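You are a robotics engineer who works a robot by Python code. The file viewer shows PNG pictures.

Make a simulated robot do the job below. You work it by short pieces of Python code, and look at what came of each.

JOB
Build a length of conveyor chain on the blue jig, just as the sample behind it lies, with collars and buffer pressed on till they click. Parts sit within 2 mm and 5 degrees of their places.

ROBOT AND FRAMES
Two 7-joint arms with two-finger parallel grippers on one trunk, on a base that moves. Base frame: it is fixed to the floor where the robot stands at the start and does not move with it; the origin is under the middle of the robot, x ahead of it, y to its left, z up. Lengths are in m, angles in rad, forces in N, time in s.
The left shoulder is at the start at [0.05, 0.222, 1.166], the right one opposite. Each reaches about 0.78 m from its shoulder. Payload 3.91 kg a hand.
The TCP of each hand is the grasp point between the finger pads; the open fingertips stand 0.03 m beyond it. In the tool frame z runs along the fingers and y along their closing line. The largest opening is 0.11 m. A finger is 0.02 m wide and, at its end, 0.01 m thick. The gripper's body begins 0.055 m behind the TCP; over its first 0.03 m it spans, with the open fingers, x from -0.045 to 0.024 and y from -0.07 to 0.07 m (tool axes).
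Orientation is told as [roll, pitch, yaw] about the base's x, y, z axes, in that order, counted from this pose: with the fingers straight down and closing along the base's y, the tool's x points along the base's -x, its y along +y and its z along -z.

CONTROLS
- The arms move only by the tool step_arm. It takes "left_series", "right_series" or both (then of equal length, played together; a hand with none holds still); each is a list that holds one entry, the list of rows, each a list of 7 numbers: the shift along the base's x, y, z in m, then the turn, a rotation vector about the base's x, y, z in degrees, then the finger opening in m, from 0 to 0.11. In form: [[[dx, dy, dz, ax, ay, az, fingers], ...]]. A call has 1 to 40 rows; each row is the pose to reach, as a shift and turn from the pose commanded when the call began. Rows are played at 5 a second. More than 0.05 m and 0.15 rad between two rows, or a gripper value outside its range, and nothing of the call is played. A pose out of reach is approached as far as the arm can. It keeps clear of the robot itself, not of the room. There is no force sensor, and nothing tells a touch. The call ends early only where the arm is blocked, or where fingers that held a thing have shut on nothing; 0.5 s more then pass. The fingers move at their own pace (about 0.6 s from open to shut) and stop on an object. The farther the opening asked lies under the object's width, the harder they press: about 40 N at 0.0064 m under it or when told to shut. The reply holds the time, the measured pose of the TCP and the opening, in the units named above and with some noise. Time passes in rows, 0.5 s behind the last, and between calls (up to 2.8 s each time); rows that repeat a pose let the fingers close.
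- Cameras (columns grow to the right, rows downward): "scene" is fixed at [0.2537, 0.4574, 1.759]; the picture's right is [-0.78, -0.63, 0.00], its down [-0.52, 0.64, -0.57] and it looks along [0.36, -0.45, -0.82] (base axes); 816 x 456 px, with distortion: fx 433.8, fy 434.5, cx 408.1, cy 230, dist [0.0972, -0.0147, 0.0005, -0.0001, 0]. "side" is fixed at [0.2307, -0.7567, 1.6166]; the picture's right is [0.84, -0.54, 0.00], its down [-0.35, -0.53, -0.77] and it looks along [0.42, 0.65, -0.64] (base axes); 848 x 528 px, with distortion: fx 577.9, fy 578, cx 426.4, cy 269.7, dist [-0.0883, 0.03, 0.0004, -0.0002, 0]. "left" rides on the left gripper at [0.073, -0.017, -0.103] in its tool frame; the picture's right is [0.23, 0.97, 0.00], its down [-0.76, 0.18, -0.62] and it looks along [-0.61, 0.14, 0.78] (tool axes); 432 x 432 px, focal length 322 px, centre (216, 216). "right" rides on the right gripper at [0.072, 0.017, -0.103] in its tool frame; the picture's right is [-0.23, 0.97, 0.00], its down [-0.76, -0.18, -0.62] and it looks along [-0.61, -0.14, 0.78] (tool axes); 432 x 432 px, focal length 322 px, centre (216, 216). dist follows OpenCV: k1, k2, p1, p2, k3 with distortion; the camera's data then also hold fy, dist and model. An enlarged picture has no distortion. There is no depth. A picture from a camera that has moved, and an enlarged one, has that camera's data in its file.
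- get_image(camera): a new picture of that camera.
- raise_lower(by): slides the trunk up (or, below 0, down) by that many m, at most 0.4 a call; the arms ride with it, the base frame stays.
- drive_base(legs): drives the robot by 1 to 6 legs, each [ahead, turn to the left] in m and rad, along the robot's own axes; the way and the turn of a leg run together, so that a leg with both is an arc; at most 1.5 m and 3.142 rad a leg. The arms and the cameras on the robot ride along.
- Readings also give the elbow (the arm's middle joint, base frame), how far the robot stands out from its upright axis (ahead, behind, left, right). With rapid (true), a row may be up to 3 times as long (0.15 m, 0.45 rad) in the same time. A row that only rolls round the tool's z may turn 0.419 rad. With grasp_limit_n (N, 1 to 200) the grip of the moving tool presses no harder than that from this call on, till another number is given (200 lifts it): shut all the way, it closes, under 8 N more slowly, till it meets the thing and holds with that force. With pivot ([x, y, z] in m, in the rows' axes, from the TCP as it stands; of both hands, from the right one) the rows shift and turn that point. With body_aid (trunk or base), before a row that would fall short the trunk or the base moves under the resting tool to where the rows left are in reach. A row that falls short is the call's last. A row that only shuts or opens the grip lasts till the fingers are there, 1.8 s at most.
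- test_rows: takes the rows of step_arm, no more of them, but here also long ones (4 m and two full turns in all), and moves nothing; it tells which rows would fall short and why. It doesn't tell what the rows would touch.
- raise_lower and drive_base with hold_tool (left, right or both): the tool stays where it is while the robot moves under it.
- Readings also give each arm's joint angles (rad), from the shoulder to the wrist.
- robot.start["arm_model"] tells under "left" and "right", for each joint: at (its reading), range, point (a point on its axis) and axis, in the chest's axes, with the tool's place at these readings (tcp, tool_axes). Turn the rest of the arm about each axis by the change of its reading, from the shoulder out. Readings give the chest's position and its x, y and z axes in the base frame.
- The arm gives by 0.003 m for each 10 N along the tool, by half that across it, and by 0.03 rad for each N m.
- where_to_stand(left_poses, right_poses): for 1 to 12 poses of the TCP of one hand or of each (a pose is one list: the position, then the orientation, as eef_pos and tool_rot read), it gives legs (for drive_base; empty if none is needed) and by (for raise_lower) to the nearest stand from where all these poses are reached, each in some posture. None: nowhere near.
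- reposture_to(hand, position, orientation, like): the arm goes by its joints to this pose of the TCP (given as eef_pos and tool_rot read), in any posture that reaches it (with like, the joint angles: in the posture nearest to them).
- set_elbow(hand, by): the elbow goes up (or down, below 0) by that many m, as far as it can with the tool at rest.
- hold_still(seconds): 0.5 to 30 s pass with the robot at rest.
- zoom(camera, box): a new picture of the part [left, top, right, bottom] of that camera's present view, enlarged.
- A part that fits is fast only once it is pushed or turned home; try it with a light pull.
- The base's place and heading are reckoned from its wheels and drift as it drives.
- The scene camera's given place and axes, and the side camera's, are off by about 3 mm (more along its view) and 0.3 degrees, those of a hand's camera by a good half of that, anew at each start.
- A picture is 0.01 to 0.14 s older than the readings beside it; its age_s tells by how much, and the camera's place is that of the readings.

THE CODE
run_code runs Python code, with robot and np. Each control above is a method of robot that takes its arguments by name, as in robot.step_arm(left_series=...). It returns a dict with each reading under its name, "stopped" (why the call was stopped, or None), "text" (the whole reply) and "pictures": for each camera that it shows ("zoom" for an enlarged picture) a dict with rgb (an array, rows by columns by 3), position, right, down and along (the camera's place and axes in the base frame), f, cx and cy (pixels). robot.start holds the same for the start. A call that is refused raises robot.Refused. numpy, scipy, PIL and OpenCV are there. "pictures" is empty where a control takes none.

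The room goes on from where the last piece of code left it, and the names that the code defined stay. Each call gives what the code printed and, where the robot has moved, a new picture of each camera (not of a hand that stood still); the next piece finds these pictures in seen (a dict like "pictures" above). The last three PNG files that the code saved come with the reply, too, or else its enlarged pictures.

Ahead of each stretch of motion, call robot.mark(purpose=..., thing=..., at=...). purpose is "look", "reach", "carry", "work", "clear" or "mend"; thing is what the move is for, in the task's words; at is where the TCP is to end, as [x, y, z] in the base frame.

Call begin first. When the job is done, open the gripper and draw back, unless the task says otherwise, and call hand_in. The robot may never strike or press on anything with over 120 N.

Request:
begin()

```text
The code runs in /workdir/runs/start0.
time_s: 0.0
left_eef_pos: [0.3186, 0.1237, 1.1334]
left_tool_rot: [0.002, -0.001, 0.0]
left_opening: 0.1099
left_joint angles: [1.979, 0.712, -1.433, 2.1, 2.049, -1.752, 1.454]
left_elbow: [0.2692, 0.3992, 1.2614]
right_eef_pos: [0.3573, -0.1853, 1.1539]
right_tool_rot: [-0.001, 0.001, 0.0]
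right_opening: 0.1099
right_joint angles: [1.761, 0.813, -1.162, 1.969, -1.21, 2.011, -1.878]
right_elbow: [0.2588, -0.4273, 1.214]
trunk travel left (down, up): [-0.408, 0.075]
robot x, y, heading: [-0.0014, -0.0025, 0.006]
stands out: [0.403, 0.293, 0.463, 0.494]
chest position: [0.0004, -0.0008, 1.1661]
chest axes: [[1.0, 0.0, 0.0], [0.0, 1.0, 0.0], [0.0, 0.0, 1.0]]
at 0 s; pictures: scene, right, left, side
```

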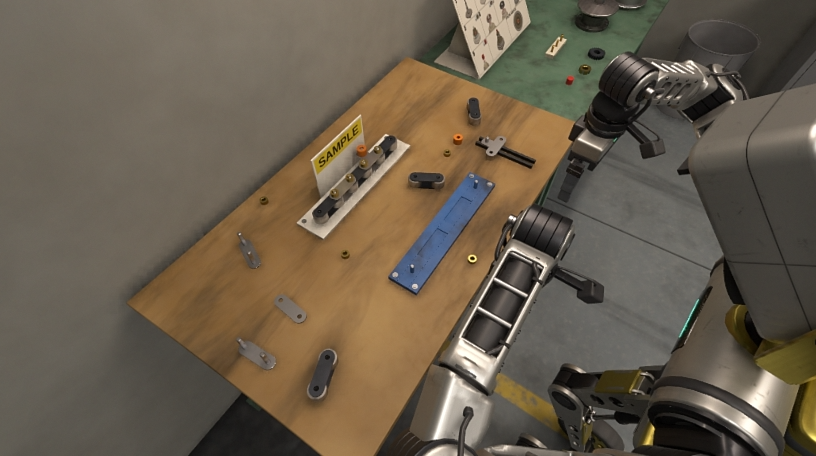

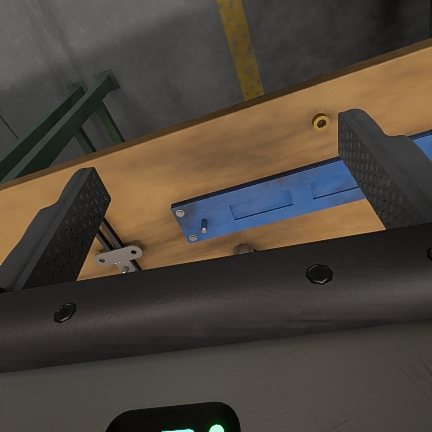

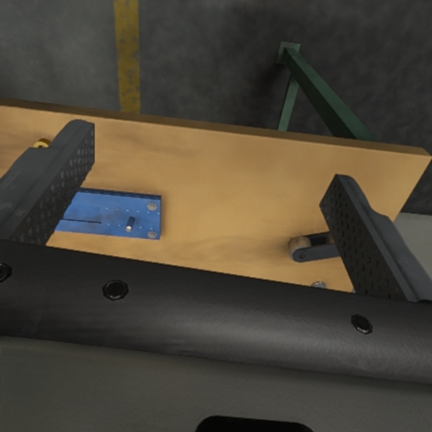

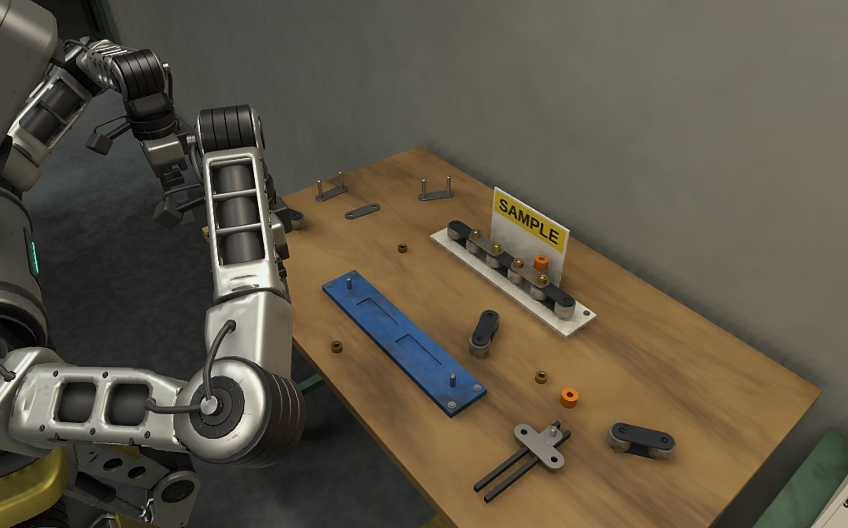

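```python
print(robot.start.keys())
print(robot.start['text'])
print(robot.start['arm_model'])
for k,v in robot.start['pictures'].items(): print(k,{a:b for a,b in v.items() if a!='rgb'})
z1=robot.zoom(camera='side',box=[420,180,610,345])
z2=robot.zoom(camera='scene',box=[285,110,425,245])
print(z1['text'], {a:b for a,b in z1['pictures']['zoom'].items() if a!='rgb'}, z1['pictures']['zoom']['rgb'].shape)
```

```text
dict_keys(['stopped', 'text', 'time_s', 'left_eef_pos', 'left_tool_rot', 'left_opening', 'left_joint angles', 'left_elbow', 'right_eef_pos', 'right_tool_rot', 'right_opening', 'right_joint angles', 'right_elbow', 'trunk travel left (down, up)', 'robot x, y, heading', 'stands out', 'chest position', 'chest axes', 'pictures', 'arm_model'])
time_s: 0.0
left_eef_pos: [0.3186, 0.1237, 1.1334]
left_tool_rot: [0.002, -0.001, 0.0]
left_opening: 0.1099
left_joint angles: [1.979, 0.712, -1.433, 2.1, 2.049, -1.752, 1.454]
left_elbow: [0.2692, 0.3992, 1.2614]
right_eef_pos: [0.3573, -0.1853, 1.1539]
right_tool_rot: [-0.001, 0.001, 0.0]
right_opening: 0.1099
right_joint angles: [1.761, 0.813, -1.162, 1.969, -1.21, 2.011, -1.878]
right_elbow: [0.2588, -0.4273, 1.214]
trunk travel left (down, up): [-0.408, 0.075]
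robot x, y, heading: [-0.0014, -0.0025, 0.006]
stands out: [0.403, 0.293, 0.463, 0.494]
chest position: [0.0004, -0.0008, 1.1661]
chest axes: [[1.0, 0.0, 0.0], [0.0, 1.0, 0.0], [0.0, 0.0, 1.0]]
{'left': {'at': [1.9792, 0.71157, -1.43222, 2.09893, 2.04954, -1.75161, 1.45368], 'range': [[-1.15192, 2.96706], [-0.40143, 2.56563], [-2.56563, 2.56563], [0.03491, 2.51327], [-2.86234, 2.86234], [-2.00713, 2.00713], [-3.00197, 3.00197]], 'point': [[0.05, 0.1578, 0.0], [0.05, 0.2222, 0.0], [0.1121, 0.2805, 0.0269], [0.2676, 0.4016, 0.0972], [0.2957, 0.3152, 0.1228], [0.3182, 0.1239, 0.158], [0.3182, 0.1239, 0.103]], 'axis': [[0.0, -1.0, 0.0], [-0.3972, 0.0, 0.9177], [-0.6951, -0.653, -0.3008], [0.4762, -0.1047, -0.8731], [-0.1149, 0.977, -0.1798], [-0.9932, -0.1168, 0.0], [0.0, 0.0, 1.0]], 'slides': [False, False, False, False, False, False, False], 'tcp': [0.3182, 0.1239, -0.032], 'tool_axes': [[-1.0, 0.0, 0.0], [0.0, 1.0, 0.0], [0.0, 0.0, -1.0]]}, 'right': {'at': [1.76051, 0.8135, -1.16169, 1.96891, -1.20986, 2.00992, -1.8771], 'range': [[-1.15192, 2.96706], [-0.40143, 2.56563], [-2.56563, 2.56563], [0.03491, 2.51327], [-2.86234, 2.86234], [-2.00713, 2.00713], [-3.00197, 3.00197]], 'point': [[0.05, -0.1578, 0.0], [0.05, -0.2222, 0.0], [0.1102, -0.2871, 0.0116], [0.2624, -0.4259, 0.0489], [0.3044, -0.3549, 0.0945], [0.3579, -0.186, 0.1779], [0.3579, -0.1859, 0.1229]], 'axis': [[0.0, -1.0, 0.0], [0.1886, 0.0, -0.982], [0.6746, -0.7267, 0.1296], [-0.457, -0.2733, 0.8465], [0.2729, 0.8627, 0.4258], [-0.9534, 0.3016, -0.0002], [0.0004, 0.0006, -1.0]], 'slides': [False, False, False, False, False, False, False], 'tcp': [0.3579, -0.1858, -0.0121], 'tool_axes': [[-1.0, 0.0001, -0.0004], [0.0001, 1.0, 0.0006], [0.0004, 0.0006, -1.0]]}}
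scene {'position': array([0.2537, 0.4574, 1.759 ]), 'right': array([-0.7762, -0.6305,  0.    ]), 'down': array([-0.5163,  0.6356, -0.5739]), 'along': array([ 0.3619, -0.4455, -0.8189]), 'f': 433.8, 'cx': 408.1, 'cy': 230.0, 'fy': 434.5, 'dist': array([ 0.0972, -0.0147,  0.0005, -0.0001,  0.    ]), 'model': 'radial', 'age_s': 0.067}
right {'position': array([ 0.2853, -0.1693,  1.2586]), 'right': array([0.228 , 0.9736, 0.0015]), 'down': array([ 0.7605, -0.179 ,  0.6242]), 'along': array([ 0.608 , -0.1412, -0.7813]), 'f': 322.1, 'cx': 216.0, 'cy': 216.0, 'age_s': 0.025}
left {'position': array([0.2459, 0.1066, 1.2382]), 'right': array([-2.276e-01,  9.738e-01, -7.000e-04]), 'down': array([0.7622, 0.1785, 0.6223]), 'along': array([ 0.6061,  0.1411, -0.7827]), 'f': 322.1, 'cx': 216.0, 'cy': 216.0, 'age_s': 0.022}
side {'position': array([ 0.2307, -0.7567,  1.6166]), 'right': array([ 0.8391, -0.5439,  0.    ]), 'down': array([-0.3467, -0.5348, -0.7706]), 'along': array([ 0.4192,  0.6466, -0.6373]), 'f': 577.9, 'cx': 426.4, 'cy': 269.7, 'fy': 578.0, 'dist': array([-0.0883,  0.03  ,  0.0004, -0.0002,  0.    ]), 'model': 'radial', 'age_s': 0.107}
3.16 times; it has an f, cx and cy of its own {'position': array([ 0.2307, -0.7567,  1.6166]), 'right': array([ 0.8391, -0.5439,  0.    ]), 'down': array([-0.3467, -0.5348, -0.7706]), 'along': array([ 0.4192,  0.6466, -0.6373]), 'f': 1825.5, 'cx': 140.8, 'cy': 286.5, 'age_s': 0.107} (527, 848, 3)
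at 0 s; pictures: 002_zoom.png, 003_zoom.png
```

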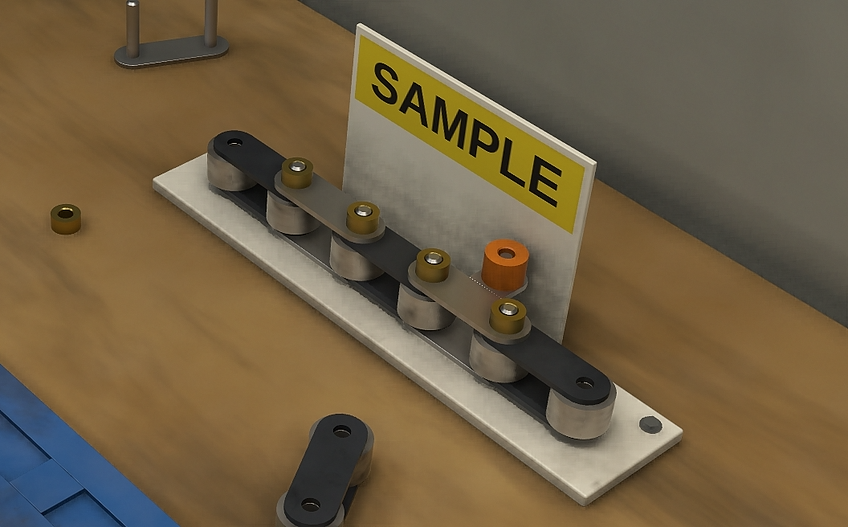

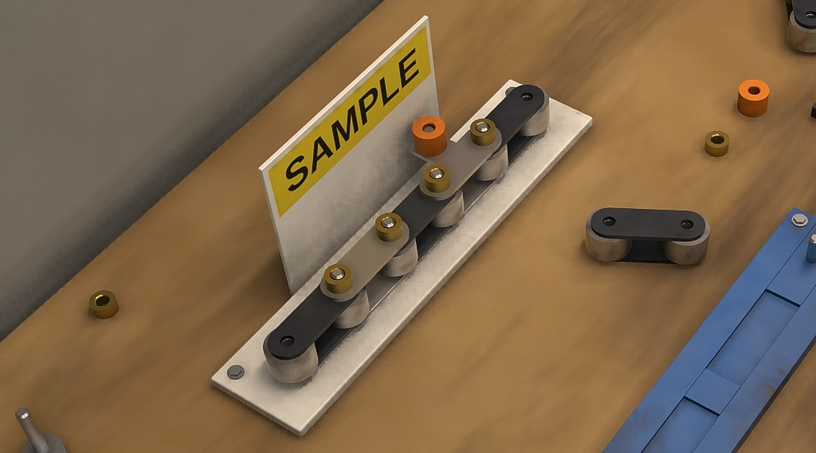

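```python
z3=robot.zoom(camera='side',box=[310,260,500,425])
z4=robot.zoom(camera='side',box=[465,360,685,510])
z5=robot.zoom(camera='scene',box=[215,220,370,410])
```

```text
at 0 s; pictures: 004_zoom.png, 005_zoom.png, 006_zoom.png
```

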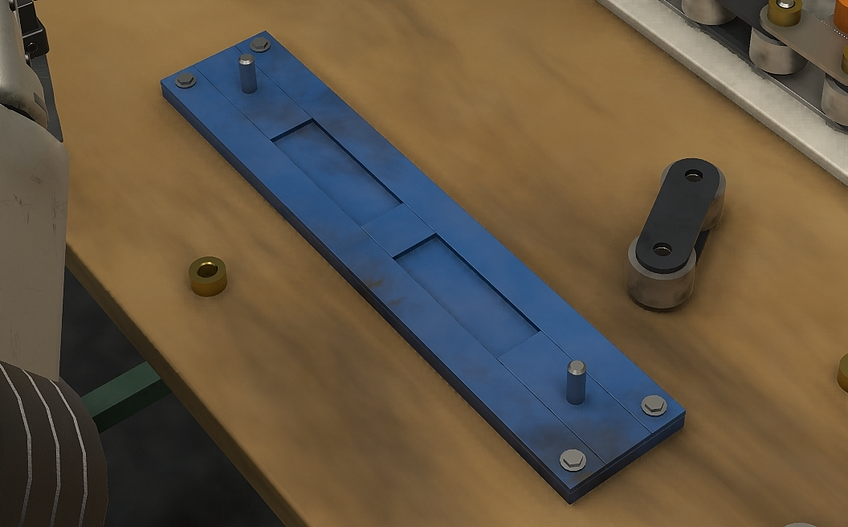

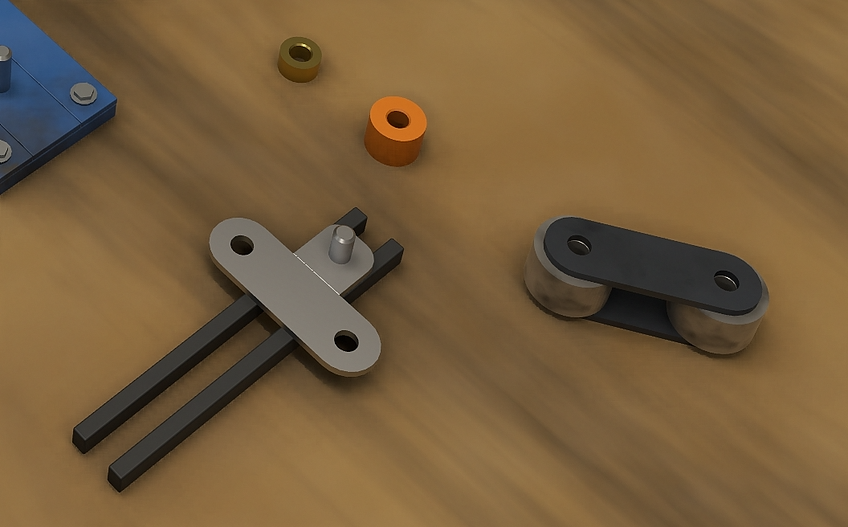

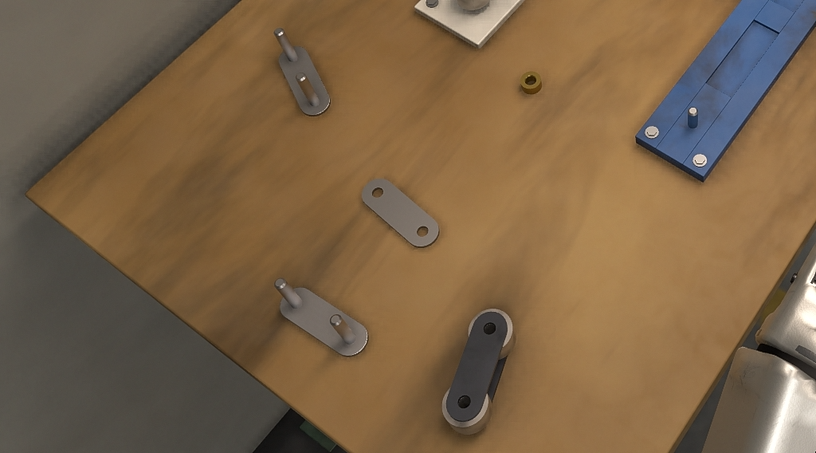

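```python
import cv2, json, pickle
from PIL import Image, ImageDraw
from scipy.spatial.transform import Rotation as Rot
from scipy.optimize import least_squares
np.set_printoptions(precision=4,suppress=True,linewidth=150)
def camR(p):
    M=np.array([p['right'],p['down'],p['along']]).T
    u,s,vt=np.linalg.svd(M); return u@vt
def ray(p,uv):
    fy=p.get('fy',p['f'])
    if 'dist' in p:
        K=np.array([[p['f'],0,p['cx']],[0,fy,p['cy']],[0,0,1]])
        x,y=cv2.undistortPoints(np.array([[uv]],float),K,np.array(p['dist']))[0,0]
    else:
        x=(uv[0]-p['cx'])/p['f']; y=(uv[1]-p['cy'])/fy
    d=camR(p)@np.array([x,y,1.]); return np.array(p['position'],float),d/np.linalg.norm(d)
def proj(p,X):
    X=np.atleast_2d(X); c=(X-p['position'])@camR(p)
    x=c[:,0]/c[:,2]; y=c[:,1]/c[:,2]
    if 'dist' in p:
        k1,k2,p1,p2,k3=p['dist']; r2=x*x+y*y; k=1+k1*r2+k2*r2**2+k3*r2**3
        x,y=x*k+2*p1*x*y+p2*(r2+2*x*x), y*k+p1*(r2+2*y*y)+2*p2*x*y
    return np.c_[p['f']*x+p['cx'],p.get('fy',p['f'])*y+p['cy']]
def onz(p,uv,z):
    o,d=ray(p,uv); return o+d*(z-o[2])/d[2]
def tri(*obs):
    A=np.zeros((3,3)); b=np.zeros(3); rs=[]
    for p,uv in obs:
        o,d=ray(p,uv); M=np.eye(3)-np.outer(d,d); A+=M; b+=M@o; rs.append((o,d))
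    X=np.linalg.solve(A,b)
    return X,[round(float(np.linalg.norm(np.cross(X-o,d)))*1000,2) for o,d in rs]
S=robot.start['pictures']
def Z(cam,box): return robot.zoom(camera=cam,box=[float(b) for b in box])['pictures']['zoom']
def save(p,name): Image.fromarray(p['rgb'] if isinstance(p,dict) else p).save(name)
for n,a,b in [('pegL',(412,266),(348,279)),('pegR',(476,181),(452,375)),('buffer',(457.5,137.5),(570,394)),('collarNear',(472,258),(336,345)),('collarMid',(345,254),(402,246)),('plain',(290,309),(362,211)),('corner',(410,58),(820,393))]:
    print(n,tri((S['scene'],a),(S['side'],b)))
za=Z('side',[490,240,590,325]); zb=Z('scene',[345,128,410,185]); zc=Z('side',[430,205,530,275])
print(za['f'],zb['f'])
```

```text
pegL (array([0.5711, 0.0523, 0.8783]), [0.05, 0.05])
pegR (array([ 0.6025, -0.2599,  0.8798]), [0.45, 0.45])
buffer (array([ 0.7511, -0.3855,  0.8581]), [1.92, 1.92])
collarNear (array([ 0.4816, -0.0701,  0.8512]), [0.21, 0.21])
collarMid (array([0.7317, 0.1165, 0.8511]), [1.63, 1.63])
plain (array([0.7292, 0.2972, 0.8431]), [0.6, 0.6])
corner (array([ 1.1231, -0.6206,  0.8417]), [4.15, 4.15])
3552.7 3475.4
at 0 s; pictures: 007_zoom.png, 008_zoom.png, 009_zoom.png
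```

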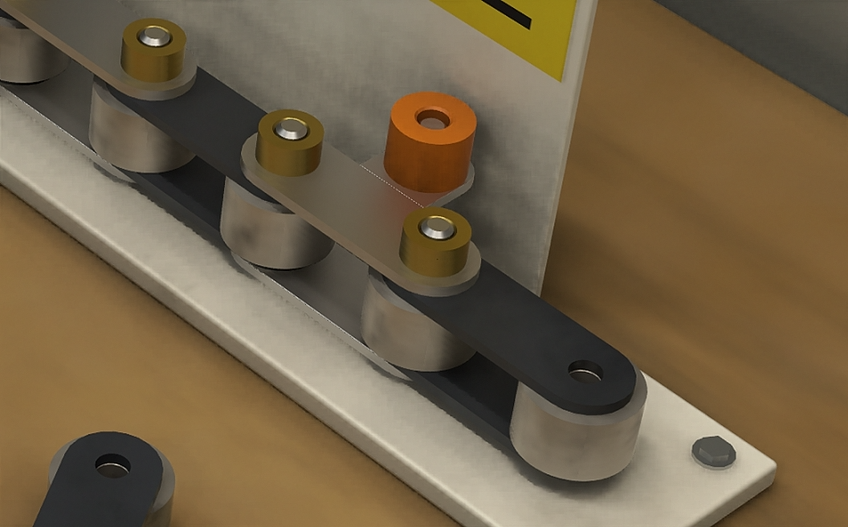

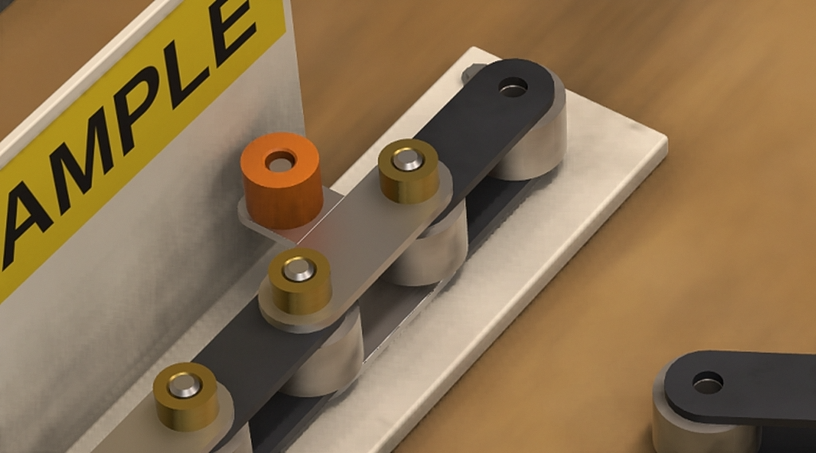

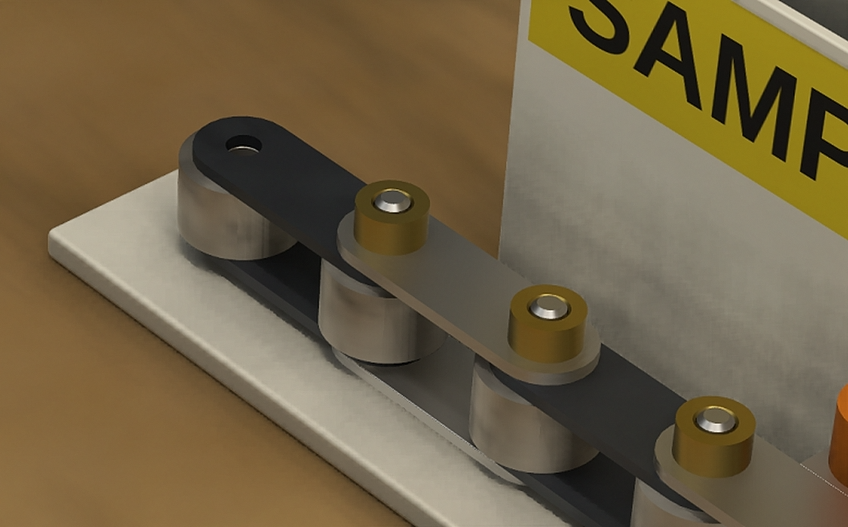

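```python
rough={}
for n,uv,z in [('pinA',(250,254),.85),('pinB',(258,355),.85),('plain',(290,309),.845),('innerL',(322,374),.865),('innerM',(426,180),.865),('innerR',(474,110),.865),('tab',(494,146),.855),('buffer',(457.5,139),.85),('c1',(264,200),.848),('c2',(345,254),.848),('c3',(472,258),.848),('c4',(447,153),.848),('pegL',(412,270),.865),('pegR',(476,184),.865),('pockL',(434,241),.855),('pockR',(459,209),.855)]:
    rough[n]=onz(S['scene'],uv,z); print(n,rough[n])
def zoomat(cam,X,half=None,pic=None):
    p=pic if pic is not None else S[cam]
    u,v=proj(p,X)[0]
    H,W=p['rgb'].shape[:2]
    if half is None: half=H/12
    hw=half*W/H
    u=np.clip(u,hw,W-hw); v=np.clip(v,half,H-half)
    return Z(cam,[u-hw,v-half,u+hw,v+half])
Z0={}
for n in rough:
    for c in ['scene','side']:
        Z0[n,c]=zoomat(c,rough[n])
def sheet(ps,name,cols=2):
    ims=[p['rgb'] if isinstance(p,dict) else p for p in ps]
    h=max(i.shape[0] for i in ims); w=max(i.shape[1] for i in ims)
    rows=(len(ims)+cols-1)//cols
    out=np.zeros((rows*h,cols*w,3),np.uint8)
    for k,i in enumerate(ims):
        r,c=divmod(k,cols); out[r*h:r*h+i.shape[0],c*w:c*w+i.shape[1]]=i
    save(out,name)
sheet([Z0[n,c] for n in ['pinA','pinB'] for c in ['scene','side']],'a.png')
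sheet([Z0[n,c] for n in ['pegL','pegR'] for c in ['scene','side']],'b.png')
sheet([Z0[n,c] for n in ['tab','innerM'] for c in ['scene','side']],'c.png')
```

```text
pinA [0.9092 0.2607 0.85  ]
pinB [0.6983 0.4093 0.85  ]
plain [0.7276 0.2976 0.845 ]
innerL [0.5602 0.3558 0.865 ]
innerM [ 0.7159 -0.1891  0.865 ]
innerR [ 0.7756 -0.5077  0.865 ]
tab [ 0.6471 -0.4247  0.855 ]
buffer [ 0.7496 -0.3867  0.85  ]
c1 [1.0158 0.1282 0.848 ]
c2 [0.7315 0.1157 0.848 ]
c3 [ 0.4822 -0.072   0.848 ]
c4 [ 0.7409 -0.3222  0.848 ]
pegL [0.569  0.0547 0.865 ]
pegR [ 0.6018 -0.2628  0.865 ]
pockL [ 0.5818 -0.0492  0.855 ]
pockR [ 0.5917 -0.1711  0.855 ]
at 0 s; pictures: a.png, b.png, c.png
```

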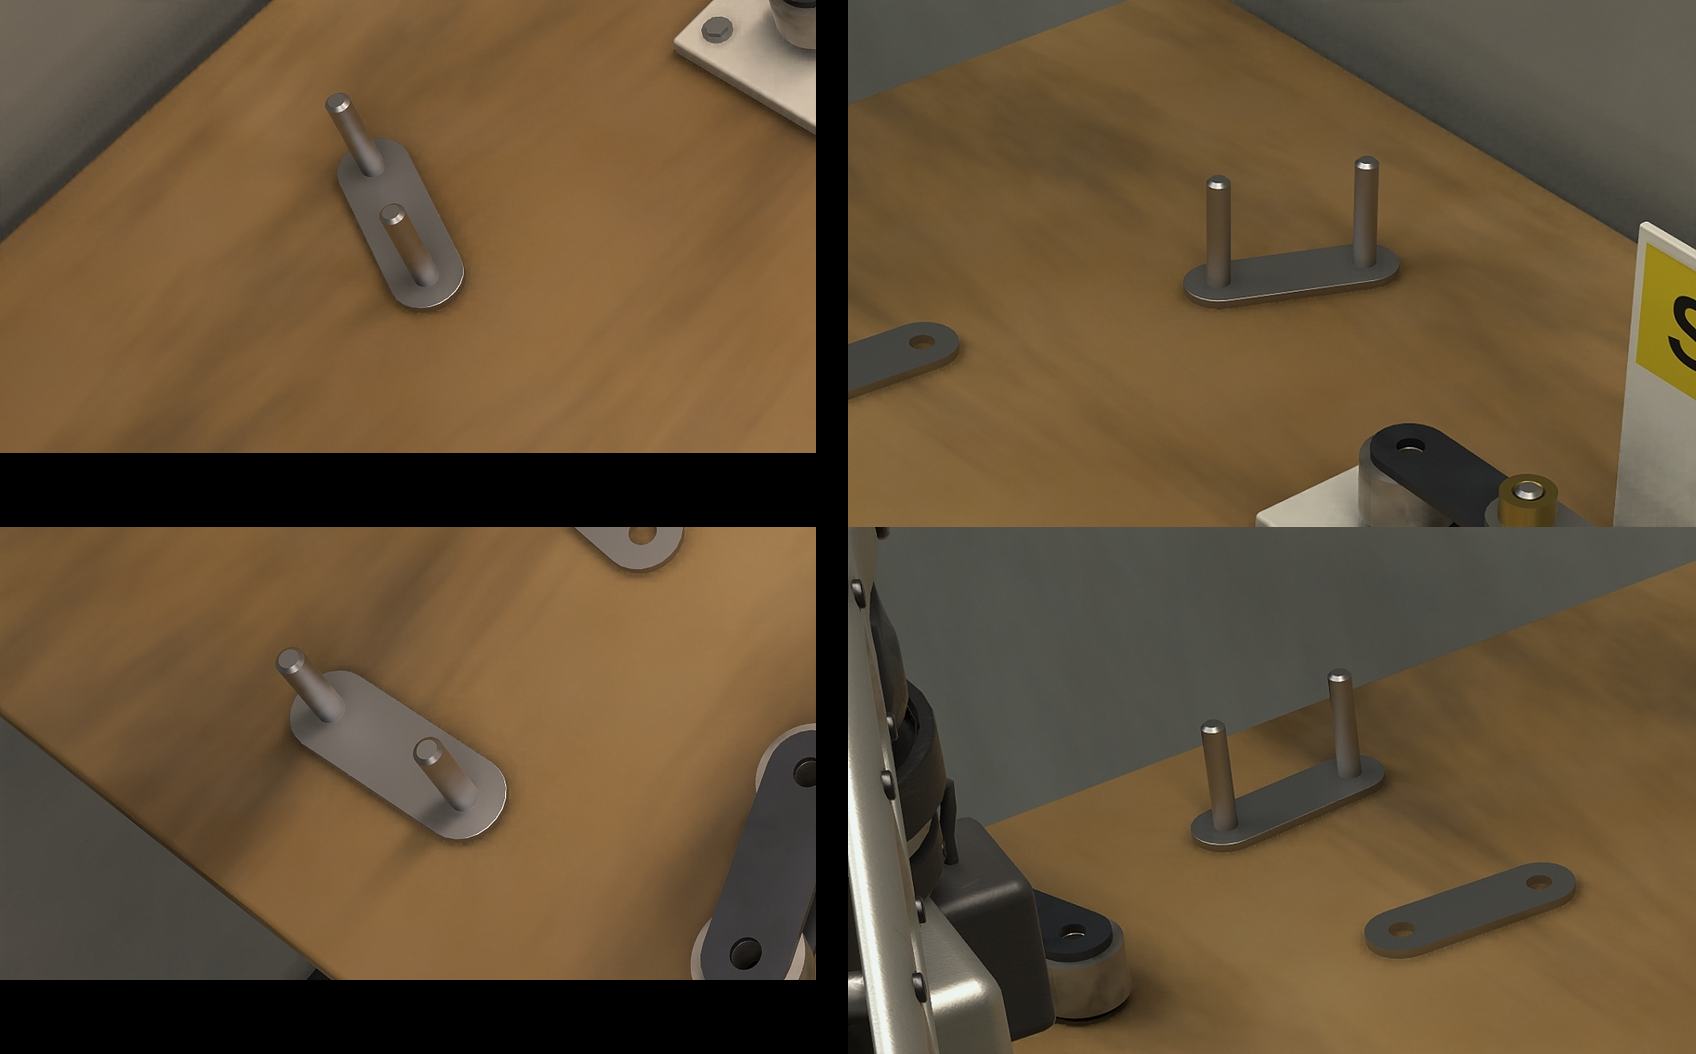

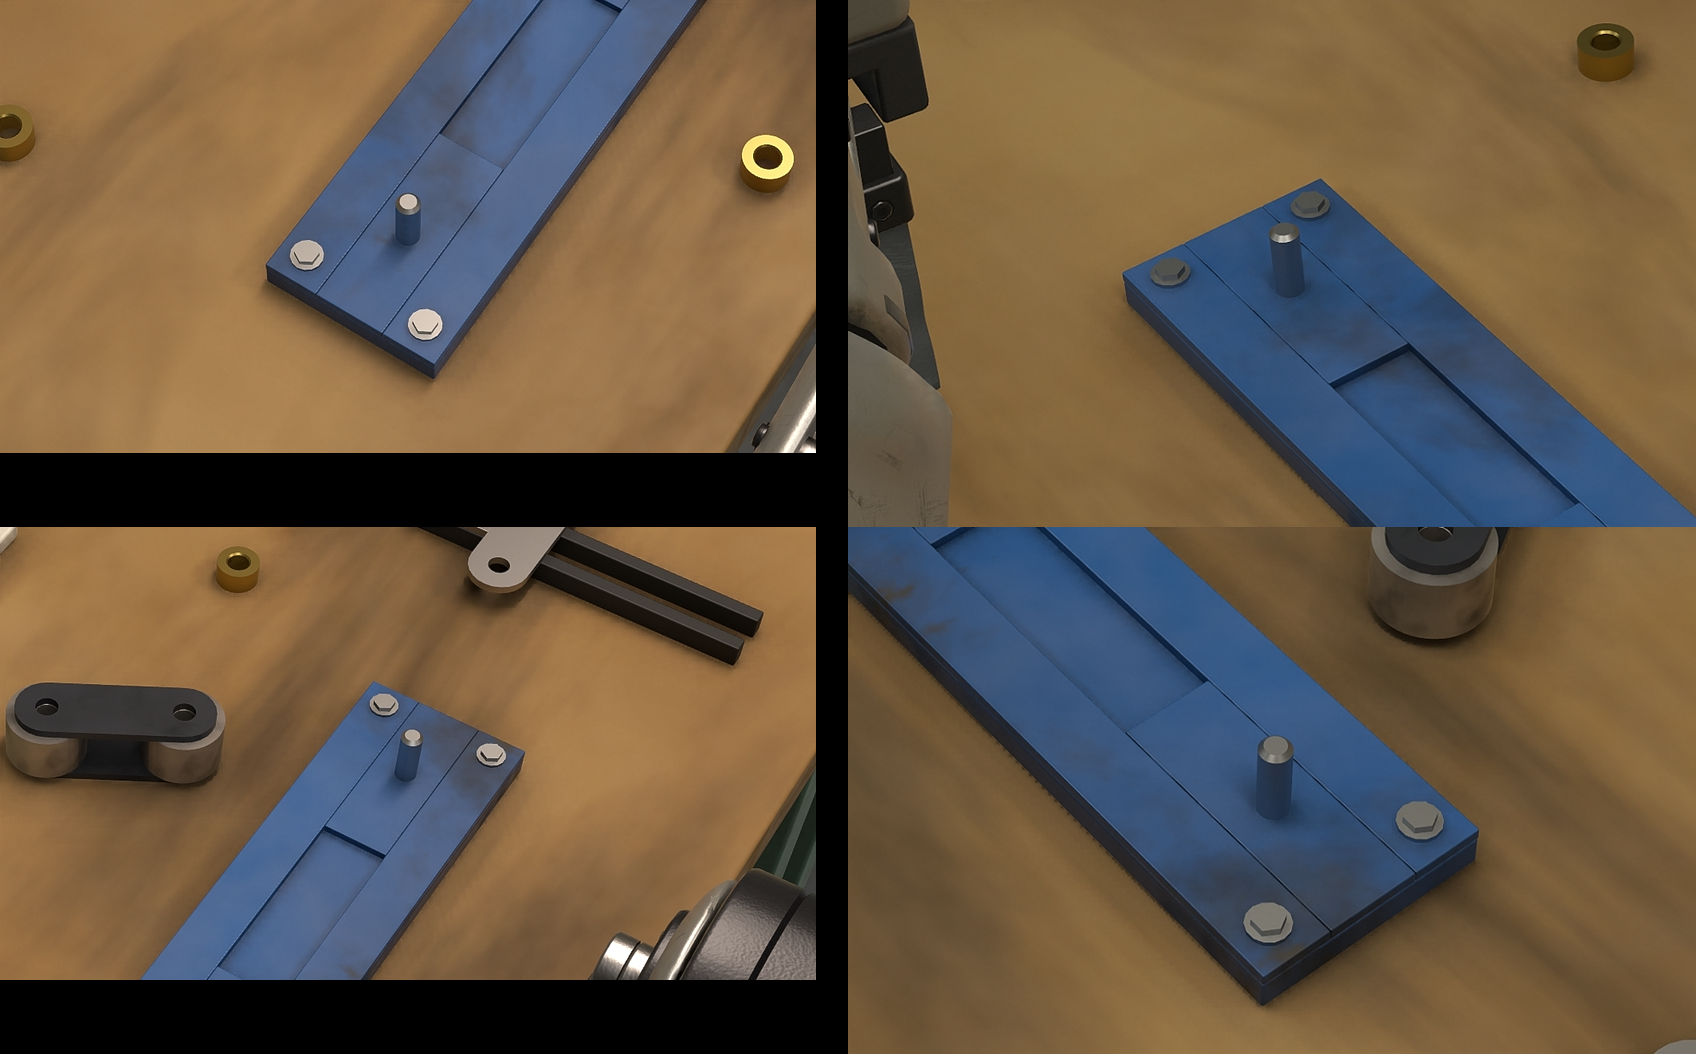

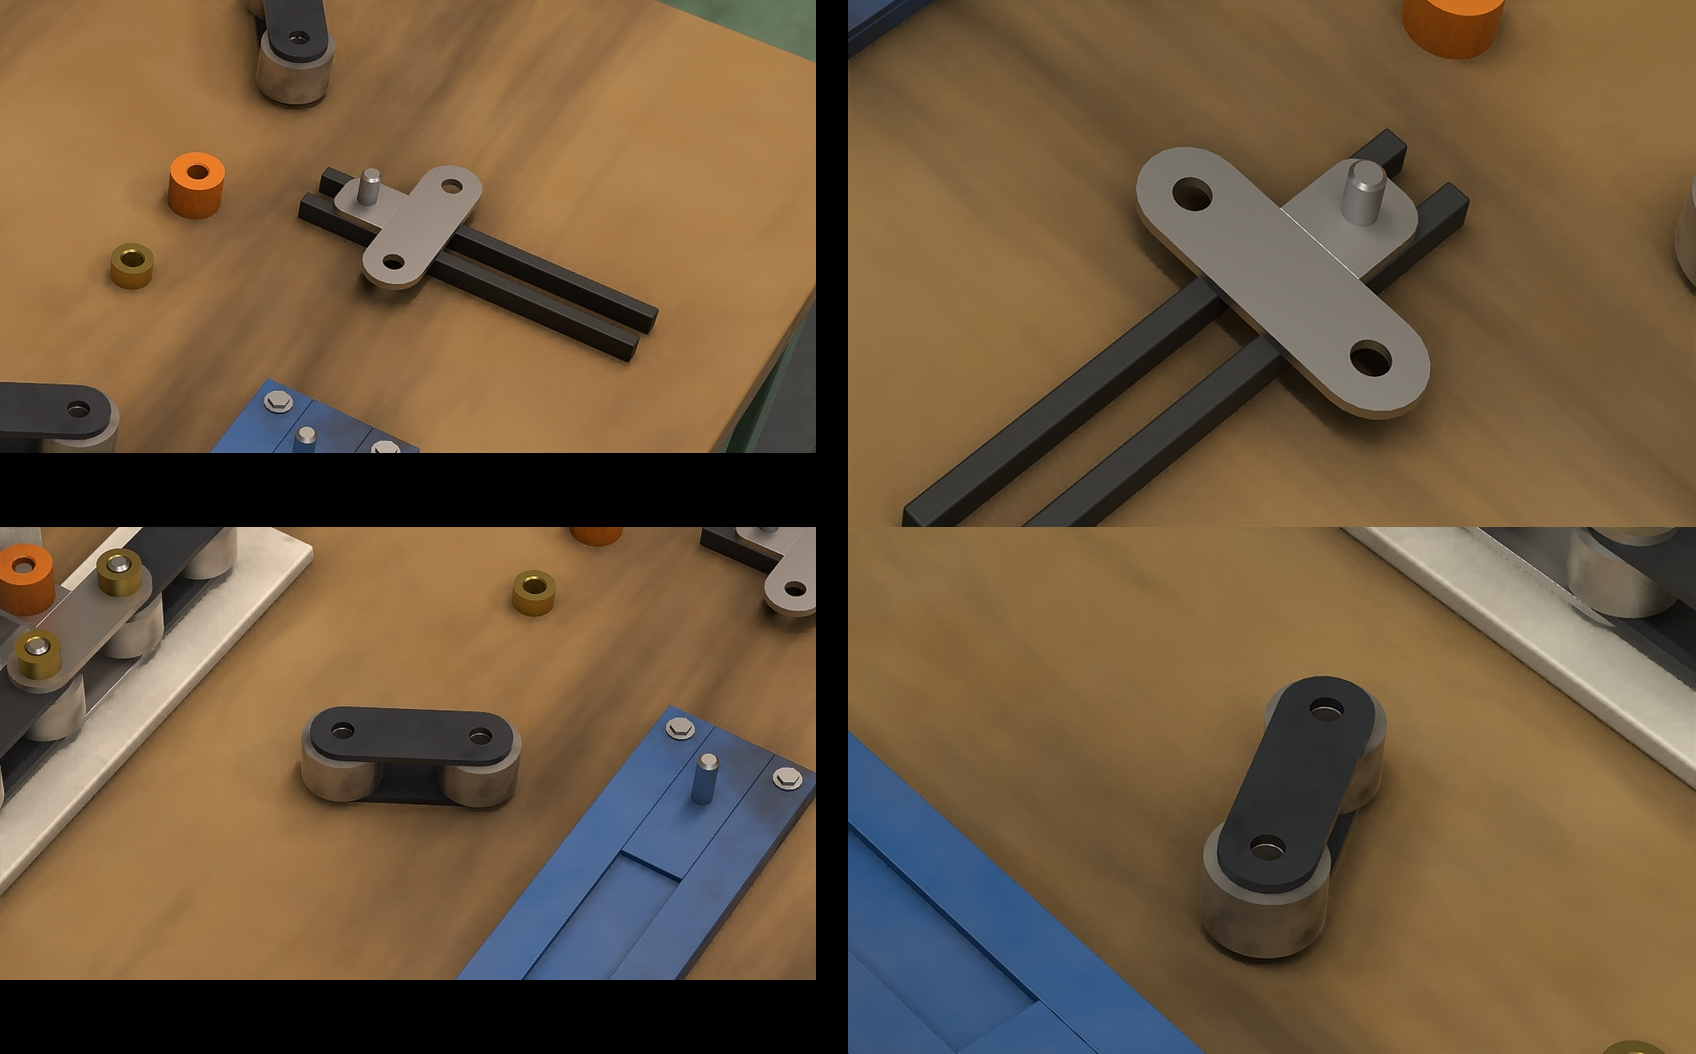

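```python
sheet([Z0[n,c] for n in ['innerL','innerR'] for c in ['scene','side']],'a.png')
sheet([Z0[n,c] for n in ['c1','c2'] for c in ['scene','side']],'b.png')
sheet([Z0[n,c] for n in ['c3','buffer'] for c in ['scene','side']],'c.png')
for uv in [(128,303),(410,58),(575,122),(440,350),(378,455),(325,455)]: print(onz(S['scene'],uv,.842))
```

```text
[1.0194 0.5072 0.842 ]
[ 1.1172 -0.6162  0.842 ]
[ 0.5168 -0.6757  0.842 ]
[0.4076 0.1593 0.842 ]
[0.3807 0.3898 0.842 ]
[0.4576 0.4511 0.842 ]
at 0 s; pictures: a.png, b.png, c.png
```

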